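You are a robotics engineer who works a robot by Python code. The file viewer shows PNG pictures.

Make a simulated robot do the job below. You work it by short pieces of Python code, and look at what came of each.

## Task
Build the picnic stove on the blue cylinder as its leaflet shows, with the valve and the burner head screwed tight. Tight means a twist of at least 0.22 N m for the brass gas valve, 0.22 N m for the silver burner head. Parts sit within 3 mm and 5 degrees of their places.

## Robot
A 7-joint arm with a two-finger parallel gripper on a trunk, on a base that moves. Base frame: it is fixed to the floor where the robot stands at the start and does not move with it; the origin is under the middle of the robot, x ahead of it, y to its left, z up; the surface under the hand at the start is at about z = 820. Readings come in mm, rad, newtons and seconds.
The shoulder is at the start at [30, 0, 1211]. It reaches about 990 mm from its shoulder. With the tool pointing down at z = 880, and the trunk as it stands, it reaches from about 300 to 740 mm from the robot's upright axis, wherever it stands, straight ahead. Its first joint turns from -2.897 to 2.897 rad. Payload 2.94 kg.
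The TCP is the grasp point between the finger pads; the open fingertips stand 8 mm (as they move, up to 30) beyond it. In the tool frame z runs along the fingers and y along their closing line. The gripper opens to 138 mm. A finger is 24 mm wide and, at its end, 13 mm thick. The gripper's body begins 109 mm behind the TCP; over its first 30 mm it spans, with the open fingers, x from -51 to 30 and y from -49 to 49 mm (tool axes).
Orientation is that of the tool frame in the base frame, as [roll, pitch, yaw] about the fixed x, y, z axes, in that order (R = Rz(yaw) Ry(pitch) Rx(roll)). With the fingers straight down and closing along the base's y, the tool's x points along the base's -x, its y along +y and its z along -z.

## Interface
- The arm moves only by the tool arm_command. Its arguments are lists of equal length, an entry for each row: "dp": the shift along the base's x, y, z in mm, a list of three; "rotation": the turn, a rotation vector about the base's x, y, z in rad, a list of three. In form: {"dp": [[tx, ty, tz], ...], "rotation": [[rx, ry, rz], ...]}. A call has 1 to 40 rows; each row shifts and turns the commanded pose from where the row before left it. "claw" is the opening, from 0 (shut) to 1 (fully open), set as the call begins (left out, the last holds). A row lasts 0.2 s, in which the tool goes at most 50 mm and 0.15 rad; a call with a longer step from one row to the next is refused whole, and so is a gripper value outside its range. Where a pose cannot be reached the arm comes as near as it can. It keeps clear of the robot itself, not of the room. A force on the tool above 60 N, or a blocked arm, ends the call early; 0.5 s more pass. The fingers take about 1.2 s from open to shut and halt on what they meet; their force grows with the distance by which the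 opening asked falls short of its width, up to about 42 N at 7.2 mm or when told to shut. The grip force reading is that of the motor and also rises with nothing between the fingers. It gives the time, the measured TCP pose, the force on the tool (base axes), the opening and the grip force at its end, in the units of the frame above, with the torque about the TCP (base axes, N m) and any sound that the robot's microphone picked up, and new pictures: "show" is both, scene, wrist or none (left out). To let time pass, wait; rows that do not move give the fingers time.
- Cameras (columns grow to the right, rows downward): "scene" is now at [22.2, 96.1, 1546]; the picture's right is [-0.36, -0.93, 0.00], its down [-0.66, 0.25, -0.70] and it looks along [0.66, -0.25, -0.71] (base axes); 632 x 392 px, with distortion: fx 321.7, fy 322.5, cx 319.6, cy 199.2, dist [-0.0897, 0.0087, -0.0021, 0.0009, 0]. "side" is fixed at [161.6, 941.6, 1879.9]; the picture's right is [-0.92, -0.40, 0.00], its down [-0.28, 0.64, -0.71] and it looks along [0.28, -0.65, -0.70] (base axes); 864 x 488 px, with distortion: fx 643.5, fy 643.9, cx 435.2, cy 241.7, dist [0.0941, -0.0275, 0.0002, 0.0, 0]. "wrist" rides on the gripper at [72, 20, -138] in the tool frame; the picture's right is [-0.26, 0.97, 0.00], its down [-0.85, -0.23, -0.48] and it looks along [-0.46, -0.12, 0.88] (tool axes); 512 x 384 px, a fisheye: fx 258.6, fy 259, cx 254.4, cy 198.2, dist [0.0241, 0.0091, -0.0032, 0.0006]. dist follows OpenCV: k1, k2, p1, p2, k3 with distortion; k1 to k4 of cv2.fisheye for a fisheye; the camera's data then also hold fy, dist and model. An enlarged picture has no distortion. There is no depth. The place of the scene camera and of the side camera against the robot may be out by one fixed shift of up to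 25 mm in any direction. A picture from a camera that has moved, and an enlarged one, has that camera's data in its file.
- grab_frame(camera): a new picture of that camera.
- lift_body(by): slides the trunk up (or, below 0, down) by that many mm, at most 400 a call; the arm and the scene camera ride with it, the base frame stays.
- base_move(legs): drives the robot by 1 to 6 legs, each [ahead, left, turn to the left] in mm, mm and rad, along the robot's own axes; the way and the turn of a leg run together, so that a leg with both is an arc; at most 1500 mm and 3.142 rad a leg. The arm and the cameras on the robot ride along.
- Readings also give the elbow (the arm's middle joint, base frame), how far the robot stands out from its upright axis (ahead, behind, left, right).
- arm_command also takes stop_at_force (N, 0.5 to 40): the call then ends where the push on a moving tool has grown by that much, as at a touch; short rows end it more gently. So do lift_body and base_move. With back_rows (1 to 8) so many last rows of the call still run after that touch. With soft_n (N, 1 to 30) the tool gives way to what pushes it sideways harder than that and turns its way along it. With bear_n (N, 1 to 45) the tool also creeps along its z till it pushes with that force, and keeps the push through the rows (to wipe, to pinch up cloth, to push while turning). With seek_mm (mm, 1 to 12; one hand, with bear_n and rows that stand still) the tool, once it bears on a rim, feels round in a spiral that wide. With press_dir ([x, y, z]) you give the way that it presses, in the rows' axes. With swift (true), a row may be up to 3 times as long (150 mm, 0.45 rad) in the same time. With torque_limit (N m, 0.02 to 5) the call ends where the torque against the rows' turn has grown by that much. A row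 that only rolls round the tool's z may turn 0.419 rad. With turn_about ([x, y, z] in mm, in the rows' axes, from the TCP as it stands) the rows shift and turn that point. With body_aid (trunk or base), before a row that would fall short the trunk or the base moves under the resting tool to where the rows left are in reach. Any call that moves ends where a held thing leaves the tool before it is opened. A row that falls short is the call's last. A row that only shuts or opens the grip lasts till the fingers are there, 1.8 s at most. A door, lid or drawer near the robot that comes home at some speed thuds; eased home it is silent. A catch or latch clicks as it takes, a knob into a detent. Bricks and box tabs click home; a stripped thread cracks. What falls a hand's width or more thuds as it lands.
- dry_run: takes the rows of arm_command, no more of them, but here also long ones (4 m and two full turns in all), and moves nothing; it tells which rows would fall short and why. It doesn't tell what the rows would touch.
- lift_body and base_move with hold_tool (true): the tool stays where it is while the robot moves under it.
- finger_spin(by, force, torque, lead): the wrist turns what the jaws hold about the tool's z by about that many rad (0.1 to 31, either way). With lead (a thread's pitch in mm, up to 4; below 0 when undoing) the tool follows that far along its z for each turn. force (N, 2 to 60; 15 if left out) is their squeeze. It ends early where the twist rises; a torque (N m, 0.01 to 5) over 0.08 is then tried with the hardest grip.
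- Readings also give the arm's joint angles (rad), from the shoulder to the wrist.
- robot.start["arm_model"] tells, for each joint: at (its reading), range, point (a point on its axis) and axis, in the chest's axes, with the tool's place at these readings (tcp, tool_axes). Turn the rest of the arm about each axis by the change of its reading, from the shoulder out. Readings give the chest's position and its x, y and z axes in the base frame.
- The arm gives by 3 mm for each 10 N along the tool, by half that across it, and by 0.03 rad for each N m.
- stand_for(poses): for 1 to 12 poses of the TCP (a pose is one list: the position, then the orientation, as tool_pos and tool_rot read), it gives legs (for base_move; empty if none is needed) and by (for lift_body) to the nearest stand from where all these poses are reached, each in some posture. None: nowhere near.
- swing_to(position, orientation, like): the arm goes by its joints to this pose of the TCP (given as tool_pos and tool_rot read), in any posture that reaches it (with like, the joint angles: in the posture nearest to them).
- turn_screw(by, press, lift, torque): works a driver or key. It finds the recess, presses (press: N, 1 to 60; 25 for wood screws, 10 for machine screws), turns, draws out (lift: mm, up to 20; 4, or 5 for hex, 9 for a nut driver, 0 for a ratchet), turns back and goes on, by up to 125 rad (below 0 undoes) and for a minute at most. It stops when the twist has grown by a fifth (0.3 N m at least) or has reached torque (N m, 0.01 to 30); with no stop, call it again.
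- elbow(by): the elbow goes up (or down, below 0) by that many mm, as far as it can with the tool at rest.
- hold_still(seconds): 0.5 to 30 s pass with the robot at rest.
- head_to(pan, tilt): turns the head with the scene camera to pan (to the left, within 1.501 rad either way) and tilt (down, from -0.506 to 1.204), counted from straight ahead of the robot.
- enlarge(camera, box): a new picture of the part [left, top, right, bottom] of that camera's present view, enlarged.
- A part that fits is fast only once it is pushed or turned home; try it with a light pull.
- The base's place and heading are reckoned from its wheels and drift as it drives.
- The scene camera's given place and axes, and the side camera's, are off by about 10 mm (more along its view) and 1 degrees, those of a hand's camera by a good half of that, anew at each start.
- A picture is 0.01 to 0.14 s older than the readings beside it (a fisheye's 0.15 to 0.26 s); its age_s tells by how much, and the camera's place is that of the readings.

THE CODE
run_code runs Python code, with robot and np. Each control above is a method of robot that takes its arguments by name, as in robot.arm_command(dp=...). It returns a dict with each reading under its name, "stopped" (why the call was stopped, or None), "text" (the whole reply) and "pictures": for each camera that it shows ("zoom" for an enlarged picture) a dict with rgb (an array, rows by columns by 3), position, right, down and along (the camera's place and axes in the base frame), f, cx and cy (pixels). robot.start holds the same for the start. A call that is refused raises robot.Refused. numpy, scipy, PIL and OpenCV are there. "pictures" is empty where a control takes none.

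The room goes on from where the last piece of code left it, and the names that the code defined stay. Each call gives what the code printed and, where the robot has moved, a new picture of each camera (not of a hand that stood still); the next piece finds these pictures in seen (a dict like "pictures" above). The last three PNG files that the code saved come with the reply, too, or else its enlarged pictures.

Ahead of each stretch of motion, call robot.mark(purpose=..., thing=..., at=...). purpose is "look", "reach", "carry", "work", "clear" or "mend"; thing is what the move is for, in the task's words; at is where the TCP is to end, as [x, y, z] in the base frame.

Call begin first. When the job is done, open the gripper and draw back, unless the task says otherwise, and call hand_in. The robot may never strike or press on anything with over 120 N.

Request:
begin()

```text
The code runs in /workdir/runs/start0.
clock: 0.0
tool_pos: [456.0, -20.8, 1206.1]
tool_rot: [-3.141, 0.001, -3.141]
force: [0.5, -0.1, -0.4]
moment: [-0.03, 0.0, 0.0]
finger_gap: 138.3
grip_force: 0.1
joint angles: [-0.229, 0.152, -0.311, 1.766, 0.051, 1.232, -0.094]
elbow: [115.7, 12.9, 1562.1]
trunk travel left (down, up): [-431.0, 23.0]
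robot x, y, heading: [-0.6, -1.4, -0.001]
stands out: [508.0, 283.0, 283.0, 283.0]
chest position: [0.1, 1.8, 1210.3]
chest axes: [[1.0, 0.0, 0.0], [0.0, 1.0, 0.0], [0.0, 0.0, 1.0]]
head pan, tilt: [-0.363, 0.789]
at 0 s; pictures: scene, wrist, side
```

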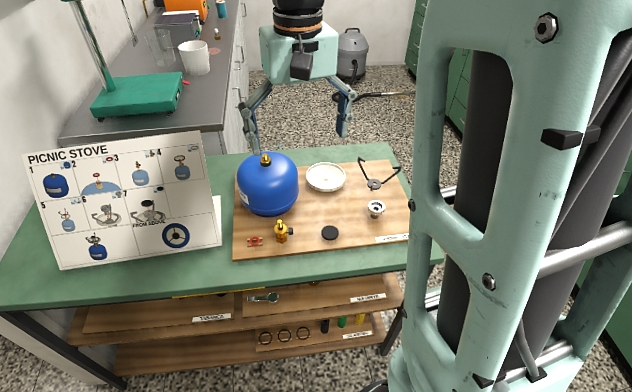

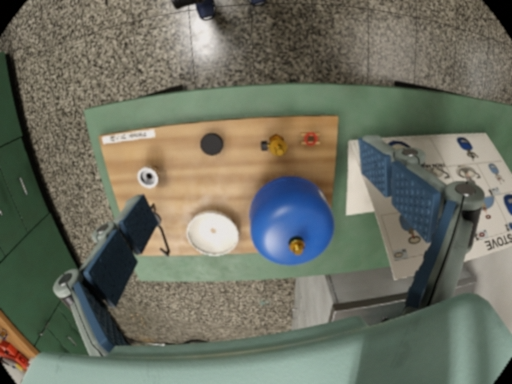

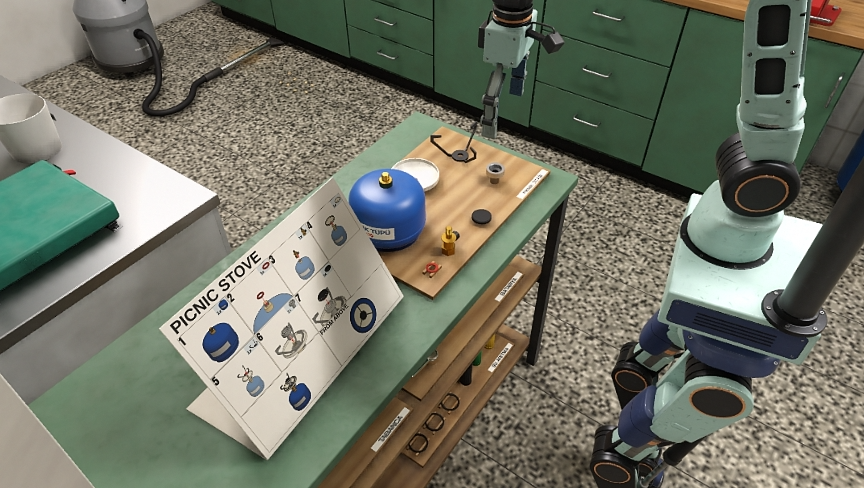

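```python
from PIL import Image
import cv2
print(robot.start.keys())
def Z(cam,box,name):
    r=robot.enlarge(camera=cam,box=box)
    p=r['pictures']['zoom']
    Image.fromarray(p['rgb']).save(name+'.png')
    print(name,p['rgb'].shape,{k:v for k,v in p.items() if k!='rgb'})
    return p
p1=Z('scene',[15,125,225,275],'a')
p2=Z('side',[150,170,410,460],'b')
p3=Z('scene',[225,140,415,265],'c')
print(robot.start['arm_model'])
```

```text
dict_keys(['stopped', 'text', 'clock', 'tool_pos', 'tool_rot', 'force', 'moment', 'finger_gap', 'grip_force', 'joint angles', 'elbow', 'trunk travel left (down, up)', 'robot x, y, heading', 'stands out', 'chest position', 'chest axes', 'head pan, tilt', 'pictures', 'arm_model'])
a (389, 632, 3) {'position': array([  22.2,   96.1, 1546. ]), 'right': array([-0.3552, -0.9348,  0.    ]), 'down': array([-0.6637,  0.2522, -0.7041]), 'along': array([ 0.6582, -0.2501, -0.7101]), 'f': 758.0, 'cx': 825.7, 'cy': 190.1, 'age_s': 0.02}
b (486, 864, 3) {'position': array([ 161.6,  941.6, 1879.9]), 'right': array([-0.9174, -0.3979,  0.    ]), 'down': array([-0.2789,  0.643 , -0.7133]), 'along': array([ 0.2838, -0.6544, -0.7009]), 'f': 1089.0, 'cx': 690.1, 'cy': 121.0, 'age_s': 0.058}
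c (389, 632, 3) {'position': array([  22.2,   96.1, 1546. ]), 'right': array([-0.3552, -0.9348,  0.    ]), 'down': array([-0.6637,  0.2522, -0.7041]), 'along': array([ 0.6582, -0.2501, -0.7101]), 'f': 992.1, 'cx': 314.9, 'cy': 183.8, 'age_s': 0.02}
{'at': [-0.22899, 0.15132, -0.31049, 1.76558, 0.05044, 1.23255, -0.09512], 'range': [[-2.86234, 2.86234], [-1.46608, 2.05949], [-2.56563, 2.56563], [0.03491, 2.56563], [-2.86234, 2.86234], [-2.00713, 2.00713], [-3.00197, 3.00197]], 'point': [[30.0, 0.0, -140.0], [30.0, 0.0, 0.0], [45.9, 3.7, 106.8], [116.6, 9.5, 351.0], [233.2, 0.1, 346.0], [456.7, -21.1, 267.0], [456.7, -20.9, 197.0]], 'axis': [[0.0, 0.0, -1.0], [-0.2271, 0.9739, 0.0], [0.1468, 0.0342, 0.9886], [0.078, 0.9959, -0.046], [0.9391, -0.0889, -0.3321], [0.0948, 0.9955, 0.0016], [-0.0002, 0.0016, -1.0]], 'slides': [False, False, False, False, False, False, False], 'tcp': [456.7, -20.6, -5.0], 'tool_axes': [[-1.0, -0.0002, 0.0002], [-0.0002, 1.0, 0.0016], [-0.0002, 0.0016, -1.0]]}
at 0 s; pictures: a.png, b.png, c.png
```

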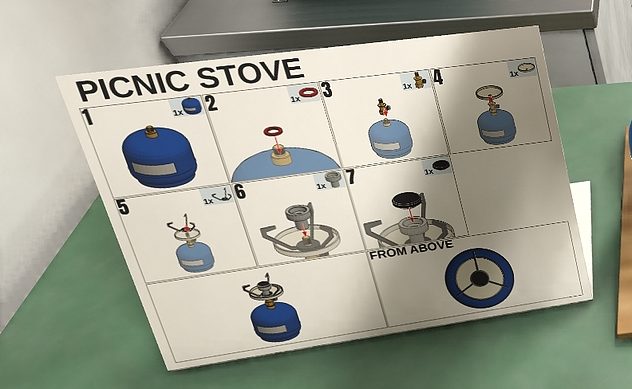

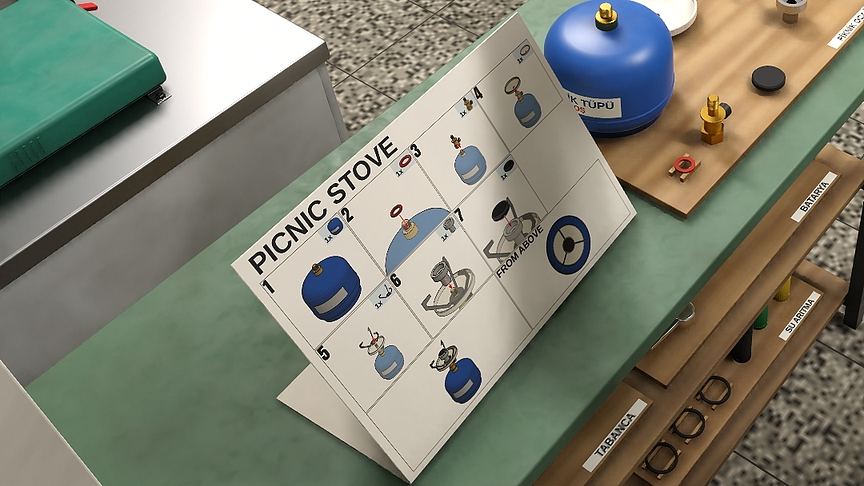

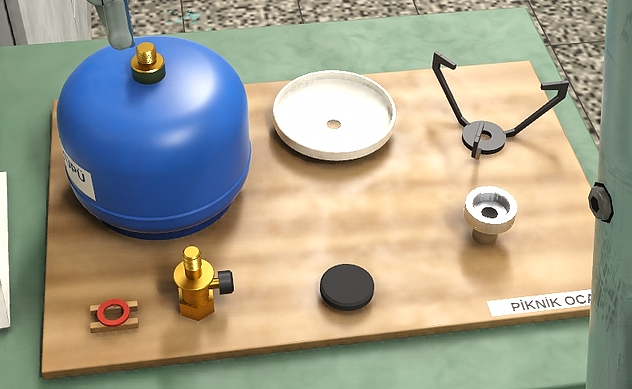

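```python
p1=Z('scene',[65,145,165,207],'a')
p2=Z('scene',[135,140,215,190],'b')
p3=Z('scene',[40,190,130,246],'c')
```

```text
a (389, 632, 3) {'position': array([  22.2,   96.1, 1546. ]), 'right': array([-0.3552, -0.9348,  0.    ]), 'down': array([-0.6637,  0.2522, -0.7041]), 'along': array([ 0.6582, -0.2501, -0.7101]), 'f': 1787.0, 'cx': 1510.5, 'cy': 328.9, 'age_s': 0.02}
b (389, 632, 3) {'position': array([  22.2,   96.1, 1546. ]), 'right': array([-0.3552, -0.9348,  0.    ]), 'down': array([-0.6637,  0.2522, -0.7041]), 'along': array([ 0.6582, -0.2501, -0.7101]), 'f': 2378.7, 'cx': 1413.7, 'cy': 453.6, 'age_s': 0.02}
c (389, 632, 3) {'position': array([  22.2,   96.1, 1546. ]), 'right': array([-0.3552, -0.9348,  0.    ]), 'down': array([-0.6637,  0.2522, -0.7041]), 'along': array([ 0.6582, -0.2501, -0.7101]), 'f': 1899.1, 'cx': 1790.2, 'cy': 70.5, 'age_s': 0.02}
at 0 s; pictures: a.png, b.png, c.png
```

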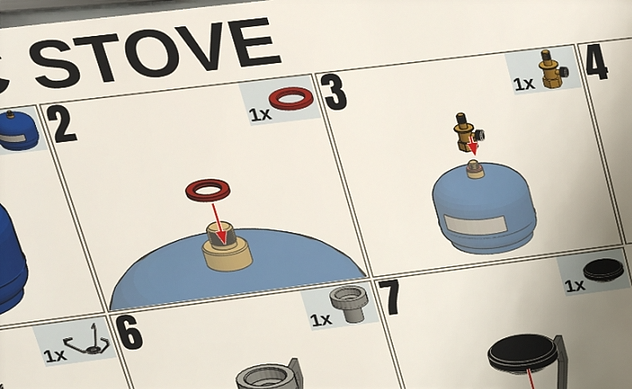

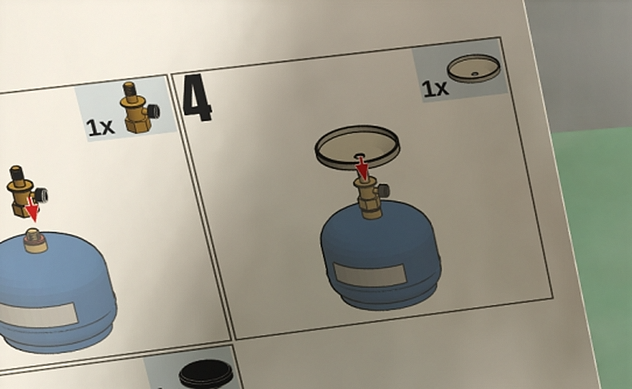

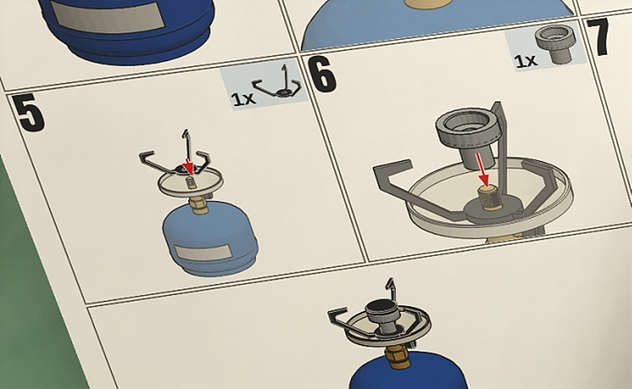

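```python
p1=Z('scene',[115,190,205,252],'a')
p2=Z('scene',[65,225,135,268],'b')
p3=Z('side',[260,280,390,420],'c')
```

```text
a (389, 632, 3) {'position': array([  22.2,   96.1, 1546. ]), 'right': array([-0.3552, -0.9348,  0.    ]), 'down': array([-0.6637,  0.2522, -0.7041]), 'along': array([ 0.6582, -0.2501, -0.7101]), 'f': 1937.7, 'cx': 1309.4, 'cy': 55.8, 'age_s': 0.02}
b (389, 632, 3) {'position': array([  22.2,   96.1, 1546. ]), 'right': array([-0.3552, -0.9348,  0.    ]), 'down': array([-0.6637,  0.2522, -0.7041]), 'along': array([ 0.6582, -0.2501, -0.7101]), 'f': 2474.6, 'cx': 2100.5, 'cy': -193.9, 'age_s': 0.02}
c (486, 864, 3) {'position': array([ 161.6,  941.6, 1879.9]), 'right': array([-0.9174, -0.3979,  0.    ]), 'down': array([-0.2789,  0.643 , -0.7133]), 'along': array([ 0.2838, -0.6544, -0.7009]), 'f': 2254.1, 'cx': 815.2, 'cy': -133.1, 'age_s': 0.058}
at 0 s; pictures: a.png, b.png, c.png
```

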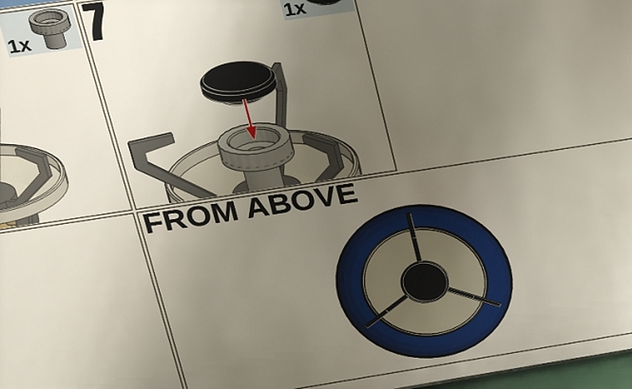

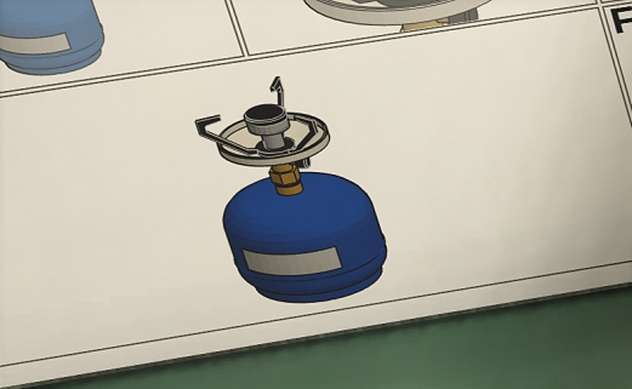

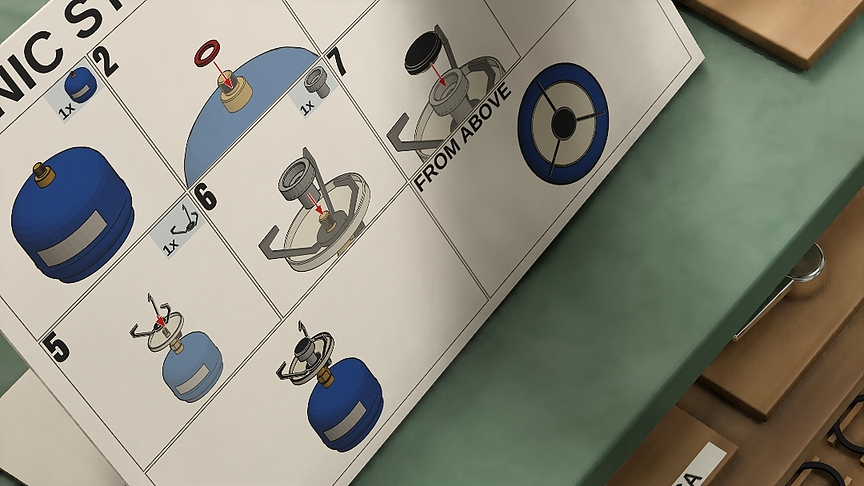

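```python
s1=Z('scene',[240,212,300,250],'a')
s2=Z('scene',[236,145,300,185],'b')
s3=Z('scene',[335,150,415,225],'c')
```

```text
a (389, 632, 3) {'position': array([  22.2,   96.1, 1546. ]), 'right': array([-0.3552, -0.9348,  0.    ]), 'down': array([-0.6637,  0.2522, -0.7041]), 'along': array([ 0.6582, -0.2501, -0.7101]), 'f': 3259.7, 'cx': 822.3, 'cy': -129.6, 'age_s': 0.02}
b (389, 632, 3) {'position': array([  22.2,   96.1, 1546. ]), 'right': array([-0.3552, -0.9348,  0.    ]), 'down': array([-0.6637,  0.2522, -0.7041]), 'along': array([ 0.6582, -0.2501, -0.7101]), 'f': 3114.0, 'cx': 818.9, 'cy': 526.7, 'age_s': 0.02}
c (389, 632, 3) {'position': array([  22.2,   96.1, 1546. ]), 'right': array([-0.3552, -0.9348,  0.    ]), 'down': array([-0.6637,  0.2522, -0.7041]), 'along': array([ 0.6582, -0.2501, -0.7101]), 'f': 1660.6, 'cx': 27.6, 'cy': 254.9, 'age_s': 0.02}
at 0 s; pictures: a.png, b.png, c.png
```

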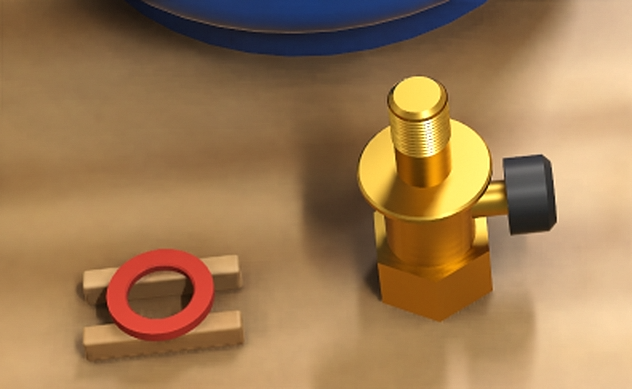

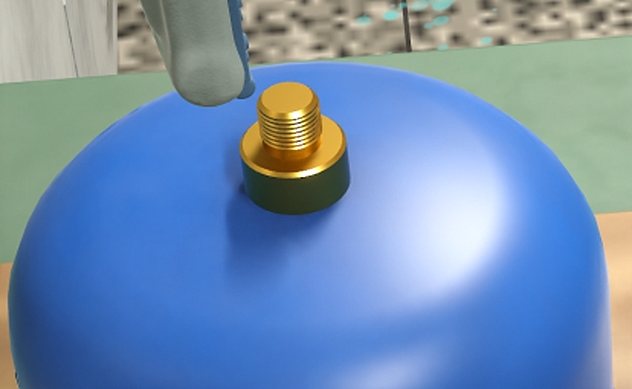

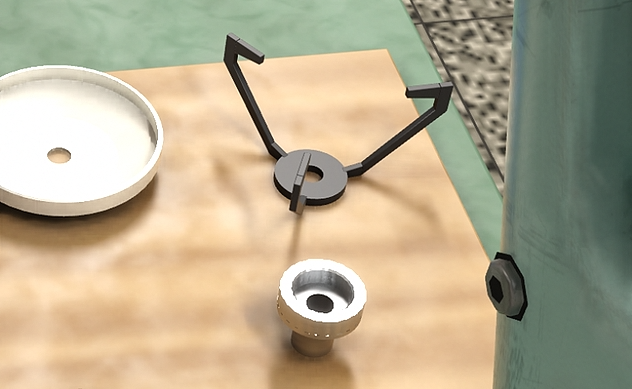

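```python
d1=Z('side',[390,205,510,285],'a')
d2=Z('side',[340,150,450,220],'b')
d3=Z('side',[415,125,525,195],'c')
```

```text
a (486, 864, 3) {'position': array([ 161.6,  941.6, 1879.9]), 'right': array([-0.9174, -0.3979,  0.    ]), 'down': array([-0.2789,  0.643 , -0.7133]), 'along': array([ 0.2838, -0.6544, -0.7009]), 'f': 3914.2, 'cx': 342.2, 'cy': 223.1, 'age_s': 0.058}
b (486, 864, 3) {'position': array([ 161.6,  941.6, 1879.9]), 'right': array([-0.9174, -0.3979,  0.    ]), 'down': array([-0.2789,  0.643 , -0.7133]), 'along': array([ 0.2838, -0.6544, -0.7009]), 'f': 4479.8, 'cx': 711.1, 'cy': 636.9, 'age_s': 0.058}
c (486, 864, 3) {'position': array([ 161.6,  941.6, 1879.9]), 'right': array([-0.9174, -0.3979,  0.    ]), 'down': array([-0.2789,  0.643 , -0.7133]), 'along': array([ 0.2838, -0.6544, -0.7009]), 'f': 4490.0, 'cx': 189.8, 'cy': 811.1, 'age_s': 0.058}
at 0 s; pictures: a.png, b.png, c.png
```

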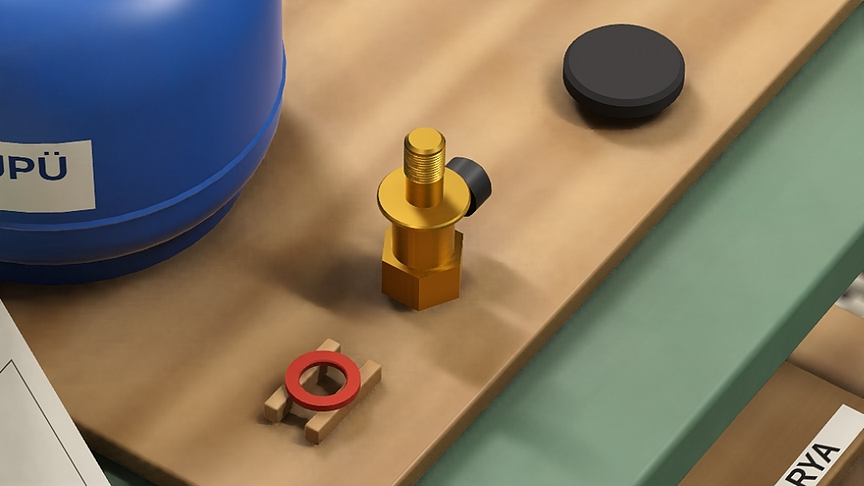

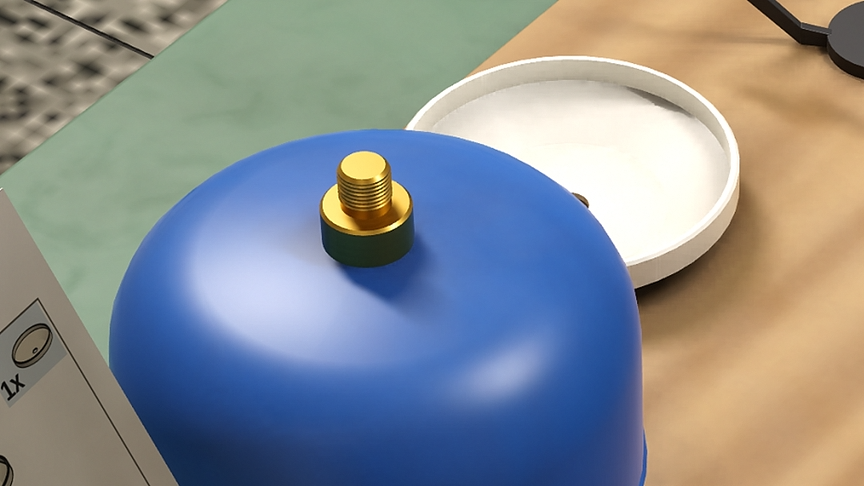

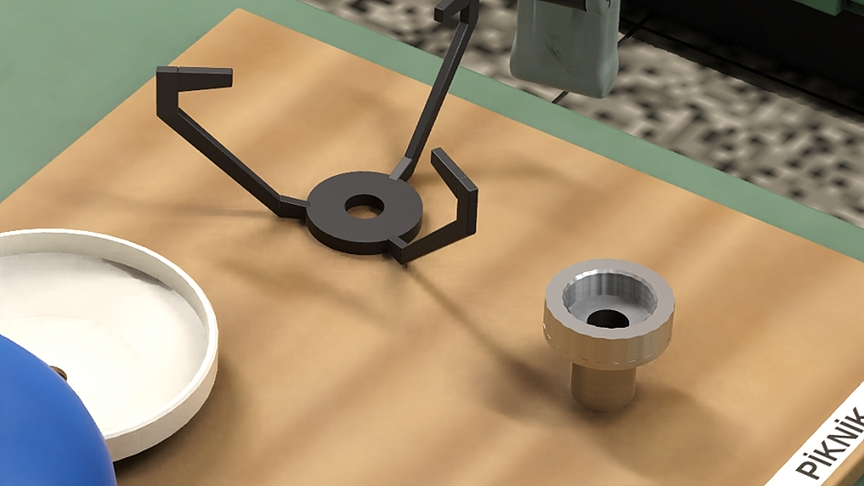

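```python
w1=Z('wrist',[245,115,330,175],'a')
w2=Z('wrist',[240,170,350,275],'b')
w3=Z('wrist',[115,125,250,265],'c')
print({k:v for k,v in robot.start['pictures']['wrist'].items() if k!='rgb'})
```

```text
a (512, 512, 3) {'position': array([ 3.8370e+02, -4.0000e-01,  1.3435e+03]), 'right': array([0.2611, 0.9653, 0.0019]), 'down': array([ 0.8483, -0.2305,  0.4768]), 'along': array([ 0.4607, -0.1229, -0.879 ]), 'f': 1471.3, 'cx': 55.0, 'cy': 572.8, 'age_s': 0.193}
b (512, 512, 3) {'position': array([ 3.8370e+02, -4.0000e-01,  1.3435e+03]), 'right': array([0.2611, 0.9653, 0.0019]), 'down': array([ 0.8483, -0.2305,  0.4768]), 'along': array([ 0.4607, -0.1229, -0.879 ]), 'f': 1124.7, 'cx': 64.5, 'cy': 140.6, 'age_s': 0.193}
c (512, 512, 3) {'position': array([ 3.8370e+02, -4.0000e-01,  1.3435e+03]), 'right': array([0.2611, 0.9653, 0.0019]), 'down': array([ 0.8483, -0.2305,  0.4768]), 'along': array([ 0.4607, -0.1229, -0.879 ]), 'f': 839.0, 'cx': 518.7, 'cy': 268.1, 'age_s': 0.193}
{'position': array([ 3.8370e+02, -4.0000e-01,  1.3435e+03]), 'right': array([0.2611, 0.9653, 0.0019]), 'down': array([ 0.8483, -0.2305,  0.4768]), 'along': array([ 0.4607, -0.1229, -0.879 ]), 'f': 258.6, 'cx': 254.4, 'cy': 198.2, 'fy': 259.0, 'dist': array([ 0.0241,  0.0091, -0.0032,  0.0006]), 'model': 'fisheye', 'age_s': 0.193}
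at 0 s; pictures: a.png, b.png, c.png
```

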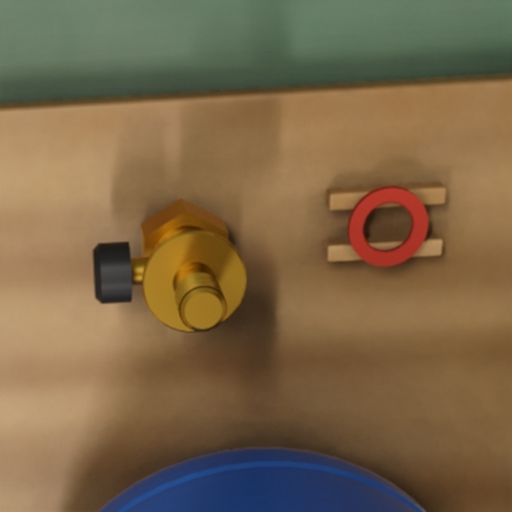

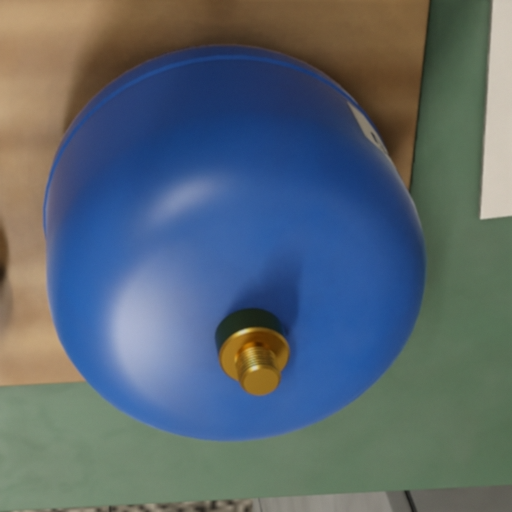

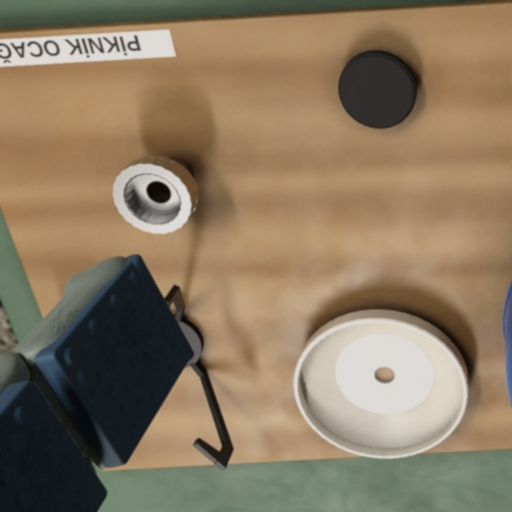

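```python
from scipy.spatial.transform import Rotation as Rot
from scipy.optimize import least_squares
np.set_printoptions(precision=3,suppress=True)
def ray(p,u,v):
    d=p['along']+p['right']*(u-p['cx'])/p['f']+p['down']*(v-p['cy'])/p['f']
    return np.array(p['position'],float),d/np.linalg.norm(d)
def tri(obs):
    A=np.zeros((3,3));b=np.zeros(3)
    rs=[ray(*o) for o in obs]
    for o,d in rs:
        M=np.eye(3)-np.outer(d,d);A+=M;b+=M@o
    x=np.linalg.solve(A,b)
    return x,np.array([np.linalg.norm(np.cross(x-o,d)) for o,d in rs])
def onz(p,u,v,z):
    o,d=ray(p,u,v);return o+d*(z-o[2])/d[2]
def proj(p,X):
    d=np.array(X)-p['position'];z=d@p['along']
    return np.array([p['cx']+p['f']*(d@p['right'])/z,p['cy']+p['f']*(d@p['down'])/z])
s0=robot.enlarge(camera='scene',box=[225,140,415,265])['pictures']['zoom']
O={'gasket':[(s1,160.5,291),(d1,323,377.5),(w1,389,227)],
'vtop':[(s1,417,95),(d1,425,138),(w1,202.5,310)],
'vfl':[(s1,424.5,168),(d1,423.5,194.5),(w1,195,281)],
'ctop':[(s2,287.5,98),(d2,363,165),(w2,261,381)],
'csh':[(s2,293.5,146),(d2,366.5,205),(w2,254.5,355)],
'btop':[(s3,323,290.5),(d3,610,297),(w3,152.5,199)],
'cap':[(s0,347,284),(d1,624,62),(w3,377,90)],
'dishhole':[(s3,59,155),(w3,384.5,374.5)],
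'sup':[(s3,311,174),(d3,365,206.5)],
}
for k,o in O.items():
    print(k,*tri(o), tri(o[:2])[0])
```

```text
gasket [543.465  74.04  880.166] [11.445  5.79  10.016] [548.519  75.942 881.081]
vtop [532.439   7.215 941.703] [10.125  5.731  8.561] [538.909   6.184 939.503]
vfl [532.478   7.596 914.388] [10.017  5.694  8.589] [538.905   6.698 912.065]
ctop [ 682.006   -2.949 1029.146] [14.588  4.745 15.027] [ 690.17    -4.742 1031.727]
csh [ 681.681   -2.803 1013.902] [14.152  4.773 14.618] [ 689.785   -4.44  1016.184]
btop [ 516.845 -249.226  919.698] [8.879 3.257 7.289] [ 524.539 -259.544  912.402]
cap [ 499.519 -111.28   890.527] [8.764 5.311 6.448] [ 506.699 -116.497  884.107]
dishhole [ 634.202 -150.337  954.292] [4.007 4.007] [ 634.202 -150.337  954.292]
sup [ 638.226 -316.358  879.014] [4.606 4.606] [ 638.226 -316.358  879.014]
at 0 s; pictures: 020_zoom.png
```

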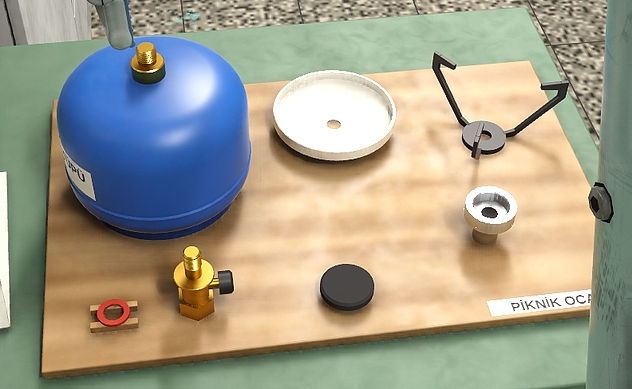

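```python
g1=Z('scene',[215,20,385,165],'a')
g2=Z('side',[440,10,580,150],'b')
g3=Z('wrist',[40,60,500,384],'c')
```

```text
a (389, 632, 3) {'position': array([  22.2,   96.1, 1546. ]), 'right': array([-0.355, -0.935,  0.   ]), 'down': array([-0.664,  0.252, -0.704]), 'along': array([ 0.658, -0.25 , -0.71 ]), 'f': 829.3, 'cx': 369.2, 'cy': 477.4, 'age_s': 0.02}
b (486, 864, 3) {'position': array([ 161.6,  941.6, 1879.9]), 'right': array([-0.917, -0.398,  0.   ]), 'down': array([-0.279,  0.643, -0.713]), 'along': array([ 0.284, -0.654, -0.701]), 'f': 2269.8, 'cx': 169.7, 'cy': 807.7, 'age_s': 0.058}
c (512, 512, 3) {'position': array([ 383.7,   -0.4, 1343.5]), 'right': array([0.261, 0.965, 0.002]), 'down': array([ 0.848, -0.231,  0.477]), 'along': array([ 0.461, -0.123, -0.879]), 'f': 146.6, 'cx': 197.4, 'cy': 197.4, 'age_s': 0.193}
at 0 s; pictures: a.png, b.png, c.png
```

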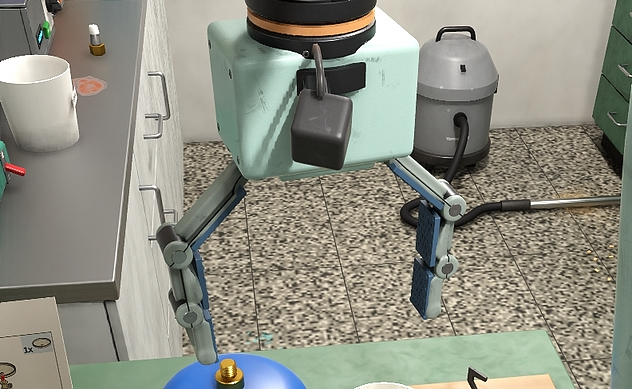

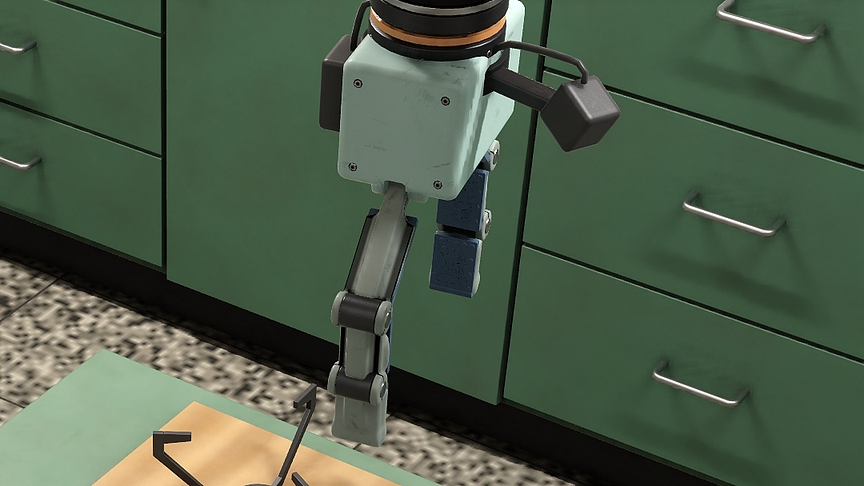

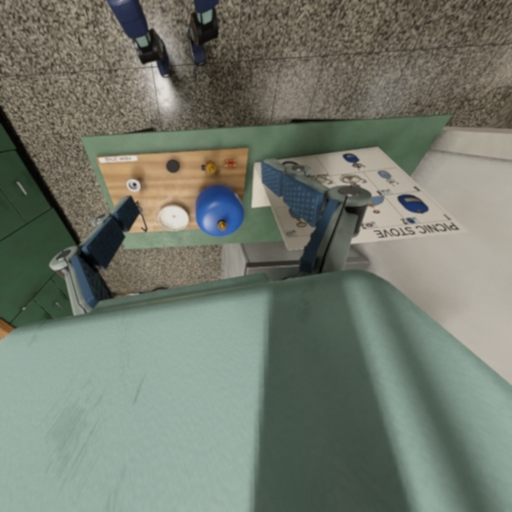

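```python
def Z(cam,box,name=None):
    r=robot.enlarge(camera=cam,box=[int(round(b)) for b in box])
    p=r['pictures']['zoom']; p['cam']=cam
    if name: Image.fromarray(p['rgb']).save(name+'.png')
    return p
f1=Z('scene',[305,85,380,142],'a')
f2=Z('side',[470,45,560,105],'b')
f3=Z('wrist',[45,185,175,315],'c')
```

```text
at 0 s; pictures: a.png, b.png, c.png
```

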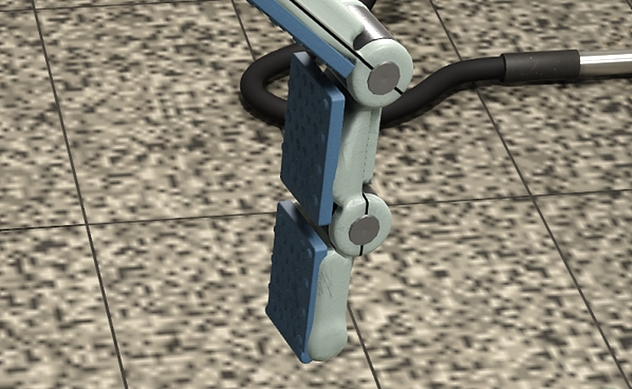

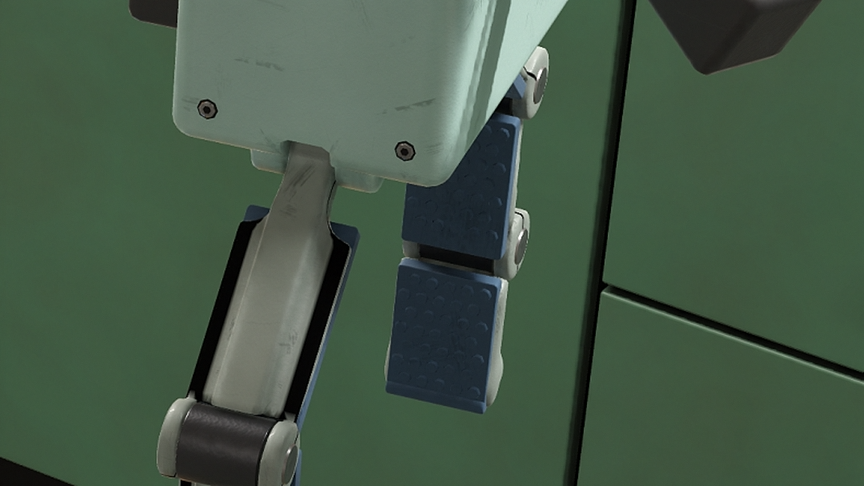

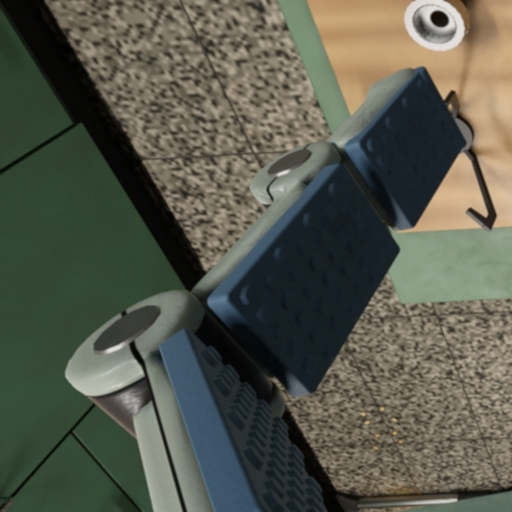

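```python
h1=Z('scene',[215,98,290,158],'a')
h2=Z('side',[445,85,535,145],'b')
h3=Z('wrist',[350,115,495,235],'c')
```

```text
at 0 s; pictures: a.png, b.png, c.png
```

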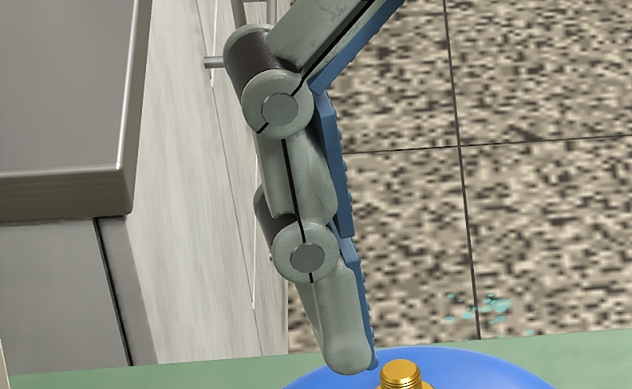

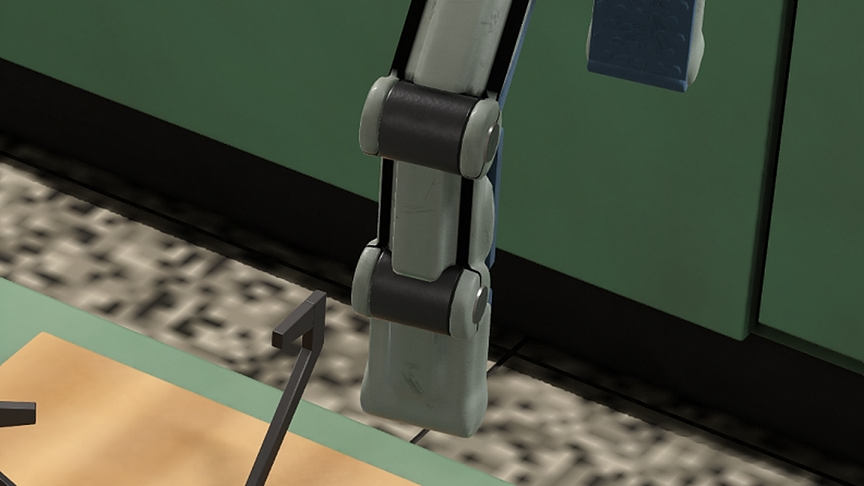

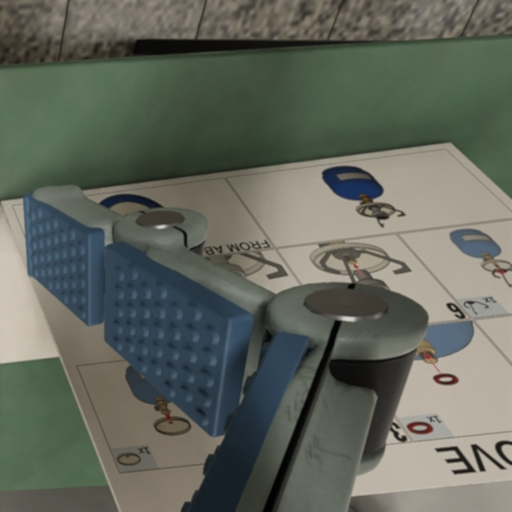

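```python
def ZC(cam,u,v,half=None,name=None):
    hw,hh={'scene':(52,32),'side':(72,40),'wrist':(42,42)}[cam] if half is None else half
    W,H={'scene':(632,392),'side':(864,488),'wrist':(512,384)}[cam]
    u=min(max(u,hw),W-hw); v=min(max(v,hh),H-hh)
    return Z(cam,[u-hw,v-hh,u+hw,v+hh],name)
def tile(items,name,R=40,S=4,cols=3):
    ims=[]
    for p,u,v in items:
        u=int(round(u));v=int(round(v))
        im=cv2.copyMakeBorder(p['rgb'],R,R,R,R,cv2.BORDER_CONSTANT)[v:v+2*R,u:u+2*R]
        im=cv2.resize(im,None,fx=S,fy=S,interpolation=cv2.INTER_CUBIC)
        c=int(R*S+S/2)
        cv2.drawMarker(im,(c,c),(255,0,255),cv2.MARKER_CROSS,14,1)
        cv2.putText(im,f'{u},{v}',(4,14),0,0.5,(255,0,255),1)
        ims.append(im)
    while len(ims)%cols: ims.append(np.zeros_like(ims[0]))
    Image.fromarray(np.vstack([np.hstack(ims[i:i+cols]) for i in range(0,len(ims),cols)])).save(name+'.png')
k1=ZC('scene',240,250,name='a');k2=ZC('side',430,290,name='b');k3=ZC('wrist',338,125,name='c')
```

```text
at 0 s; pictures: a.png, b.png, c.png
```

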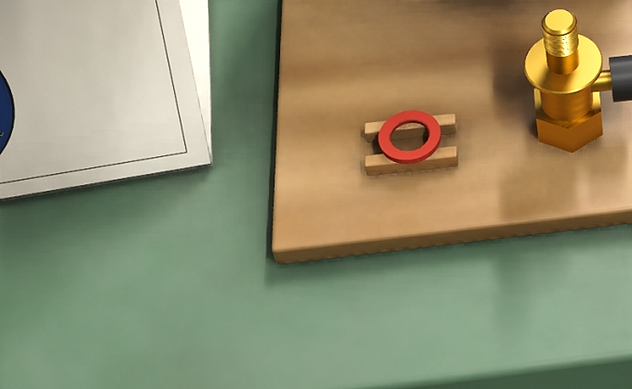

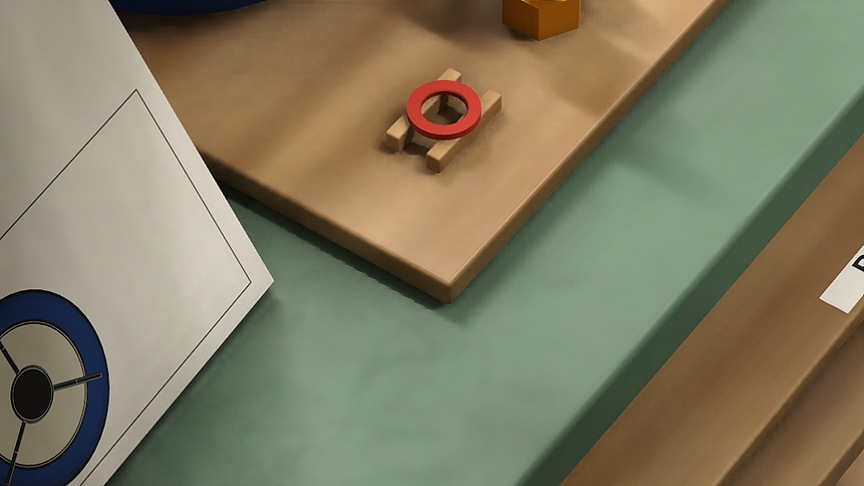

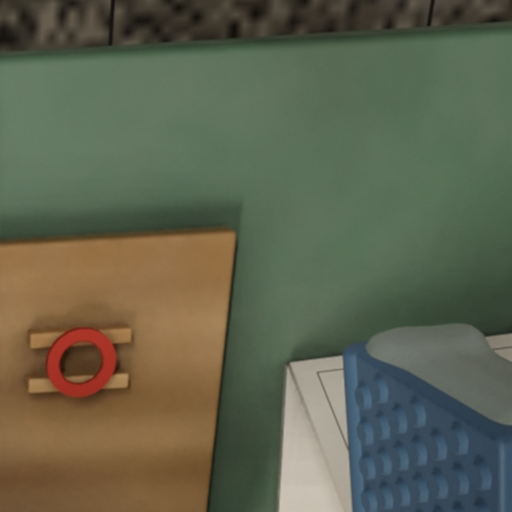

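```python
m1=ZC('scene',326,178,name='a');m2=ZC('side',415,175,name='b');m3=ZC('wrist',212,232,name='c')
```

```text
at 0 s; pictures: a.png, b.png, c.png
```

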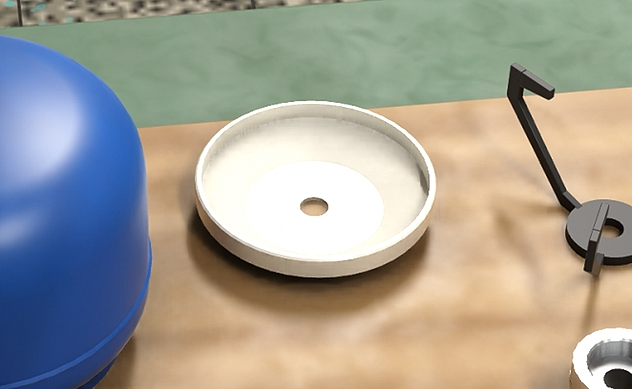

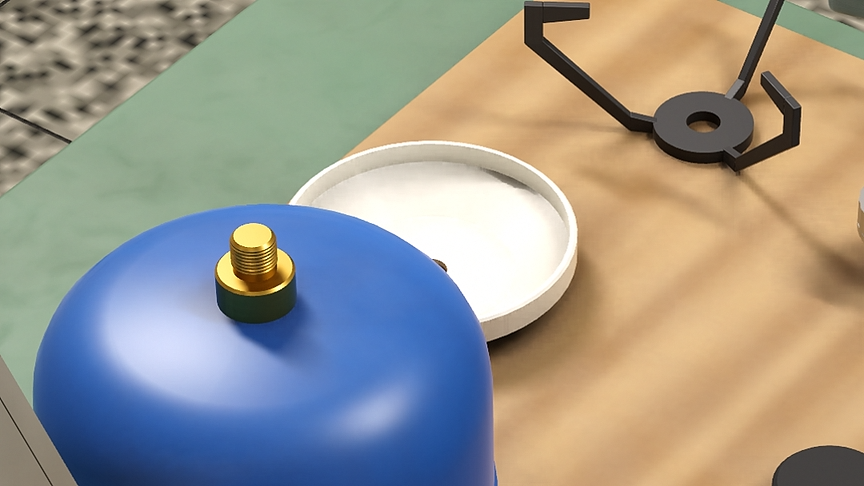

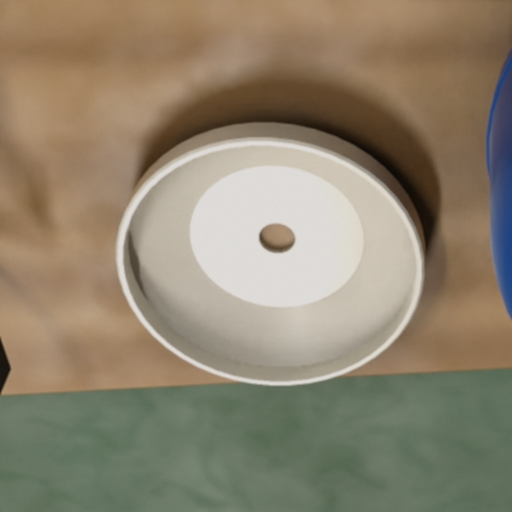

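```python
n1=ZC('scene',358,222,name='a');n2=ZC('side',510,192,name='b');n3=ZC('wrist',130,160,name='c'); n4=ZC('wrist',212,144)
```

```text
at 0 s; pictures: a.png, b.png, c.png
```

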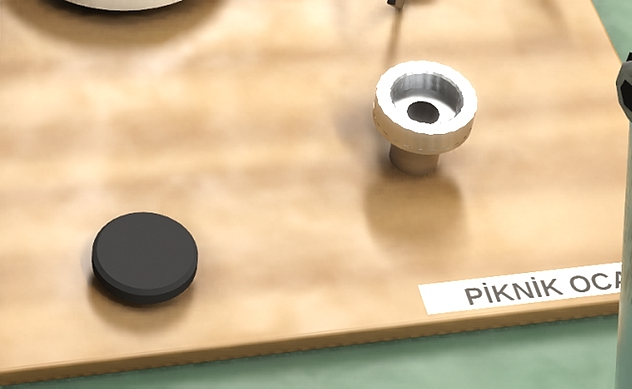

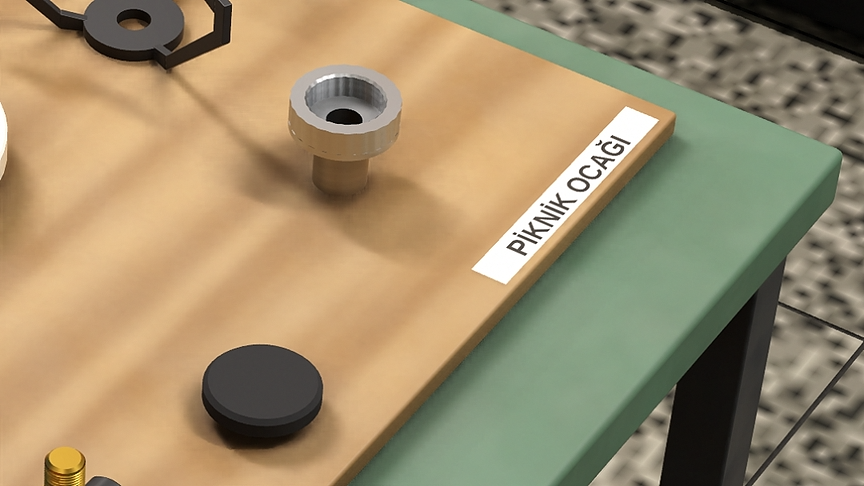

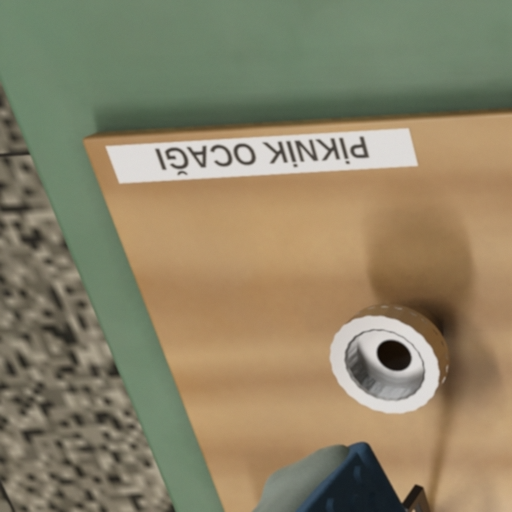

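```python
for p in (s0,s1,s2,s3): p['cam']='scene'
for p in (d1,d2,d3): p['cam']='side'
for p in (w1,w2,w3): p['cam']='wrist'
CAL={c:np.zeros(6) for c in ('scene','side','wrist')}
def cam(p,cal=None):
    c=(cal or CAL)[p['cam']]
    R=np.stack([p['right'],p['down'],p['along']],1)
    return p['position']+R@c[:3], R@Rot.from_rotvec(c[3:]).as_matrix()
def ray(p,u,v):
    o,R=cam(p); d=R@np.array([(u-p['cx'])/p['f'],(v-p['cy'])/p['f'],1]); return o,d/np.linalg.norm(d)
def proj(p,X,cal=None):
    o,R=cam(p,cal); d=(np.array(X,float)-o)@R
    return np.stack([p['cx']+p['f']*d[...,0]/d[...,2],p['cy']+p['f']*d[...,1]/d[...,2]],-1)
def pose(r): return np.array(r['tool_pos'],float),Rot.from_euler('xyz',r['tool_rot']).as_matrix()
T0=pose(robot.start)
O['dishhole']=[(m1,314,206),(m3,277,238)]
O['cap']=[(n1,145.5,250),(d1,624,61.5),(w3,377,90)]
O['B_nl']=[(k1,273,251),(k2,451,285),(k3,236,232)]
O['B_l1']=[(n1,418.5,285),(n2,471.5,269),(n3,418,166)]
O['B_l2']=[(n1,428,314),(n2,506,284.5),(n3,409,128)]
O['B_l3']=[(n2,626,106.5),(n3,119,183.5)]
O['B_l4']=[(n2,659.5,119.5),(n3,105.5,146)]
O['B_fr']=[(s3,386,49),(d3,238,8)]
O['supA']=[(m1,553,90),(d3,231,71),(w3,196,443)]
O['leaf']=[(k1,187,152.5),(k2,251,282),(k3,318,372)]
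# tool points: name,sign
TP=[('p1',-1,T0,[(f1,383,78),(f2,541,85),(f3,127,329)]),('p2',-1,T0,[(f1,364,230),(f2,522,246),(f3,290,162)]),
('p1',1,T0,[(h1,279,109),(h2,493,142),(h3,346,305)]),('p2',1,T0,[(h1,307,257),(h2,481,306),(h3,160,219)]),
('tn',-1,T0,[(f1,303,362),(f2,484,413),(f3,424,68)]),('tf',-1,T0,[(f1,266,311),(f2,386,392),(f3,466,143)]),
('tn',1,T0,[(h3,25,196)]),('tf',1,T0,[(h3,27,274)])]
TP0={'p1':[15,80,-65],'p2':[15,80,-25],'tn':[11,69,8],'tf':[-11,69,8]}
VERT=[('vtop','vfl'),('ctop','csh')]
PRI=[]
def BA(verbose=True):
    global CAL,PT,TL
    names=list(O); tn=list(TP0)
    x0=np.concatenate([CAL['scene'],CAL['side'],CAL['wrist']]+[tri(O[k])[0] for k in names]+[TP0[k] for k in tn]+[[830]])
    def un(x):
        cal={'scene':x[:6],'side':x[6:12],'wrist':x[12:18]}
        P=dict(zip(names,x[18:18+3*len(names)].reshape(-1,3)))
        T=dict(zip(tn,x[18+3*len(names):-1].reshape(-1,3)))
        return cal,P,T,x[-1]
    def res(x,lab=None):
        cal,P,T,zb=un(x); r=[]
        def add(n,v):
            r.append(np.atleast_1d(v))
            if lab is not None: lab.append((n,v))
        for k in names:
            for p,u,v in O[k]: add((k,p['cam']),(proj(p,P[k],cal)-[u,v])/p.get('sig',1.0))
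            if k.startswith('B_'): add((k,'z'),(P[k][2]-zb)/0.5)
        for k,s,(t,R),obs in TP:
            X=t+R@(T[k]*[1,s,1])
            for p,u,v in obs: add((k,s,p['cam']),(proj(p,X,cal)-[u,v])/(1.5 if k[0]=='p' else 3))
        for a,b in VERT: add((a,b),(P[a]-P[b])[:2]/0.3)
        for k,v,s in PRI: add((k,'pri'),(P[k]-v)/np.array(s))
        add('tip',np.array([T['tn'][0]+T['tf'][0],T['tn'][1]-69.1,T['tf'][1]-69.1,T['tn'][2]-8,T['tf'][2]-8])/0.7)
        for c,s,a in (('scene',15,0.015),('side',15,0.015),('wrist',5,0.008)): add(c,cal[c]/np.array([s,s,s,a,a,a]))
        return np.concatenate(r)
    S=least_squares(res,x0,x_scale='jac',loss='soft_l1',f_scale=2)
    CAL,PT,TL,zb=un(S.x)
    sd=np.sqrt(np.diag(np.linalg.pinv(S.jac.T@S.jac))); _,Ps,_,zs=un(sd)
    lab=[];res(S.x,lab)
    print('cost',S.cost,'zb',zb,zs);print(CAL)
    if verbose:
        for k in names: print(k,PT[k],Ps[k])
        print(TL)
    print([l for l in lab if np.abs(l[1]).max()>1.8])
BA()
```

```text
cost 18.45682597290202 zb 831.683407452228 3.4361507576249437
{'scene': array([-18.897,  18.959,  18.76 ,  -0.009,   0.016,  -0.016]), 'side': array([-10.51 ,  12.182,   7.982,  -0.005,  -0.001,   0.   ]), 'wrist': array([-1.416,  5.088,  6.474, -0.004,  0.014,  0.005])}
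gasket [555.682  78.724 843.099] [1.8   1.153 3.35 ]
vtop [546.079   9.275 903.693] [1.594 0.774 2.851]
vfl [546.037   9.385 875.412] [1.621 0.798 3.084]
ctop [699.2    -0.291 996.734] [2.393 0.834 2.296]
csh [699.134  -0.319 980.628] [2.399 0.848 2.423]
btop [ 534.154 -262.526  874.393] [1.703 2.326 3.189]
cap [ 514.412 -116.616  846.786] [1.665 1.247 3.355]
dishhole [ 719.25  -185.415  836.093] [3.563 2.193 4.51 ]
sup [ 650.506 -322.045  838.081] [2.508 2.973 3.585]
B_nl [524.115 145.772 831.424] [1.735 1.57  3.429]
B_l1 [ 465.613 -229.539  831.823] [1.542 2.006 3.444]
B_l2 [ 449.812 -225.961  831.842] [1.512 1.969 3.443]
B_l3 [ 438.658 -357.148  831.57 ] [1.568 3.104 3.472]
B_l4 [ 422.95  -353.684  831.702] [1.562 3.07  3.47 ]
B_fr [ 748.32  -430.224  831.735] [3.352 3.896 3.476]
supA [ 698.346 -305.02   897.232] [2.673 2.767 3.133]
leaf [588.414 172.49  831.383] [2.013 1.803 3.479]
{'p1': array([ 13.318,  83.614, -68.841]), 'p2': array([ 13.28 ,  82.734, -28.717]), 'tn': array([11.844, 69.572,  7.933]), 'tf': array([-11.771,  69.285,   7.937])}
[(('cap', 'wrist'), array([0.181, 1.85 ]))]
at 0 s; pictures: none, as the robot has not moved
```

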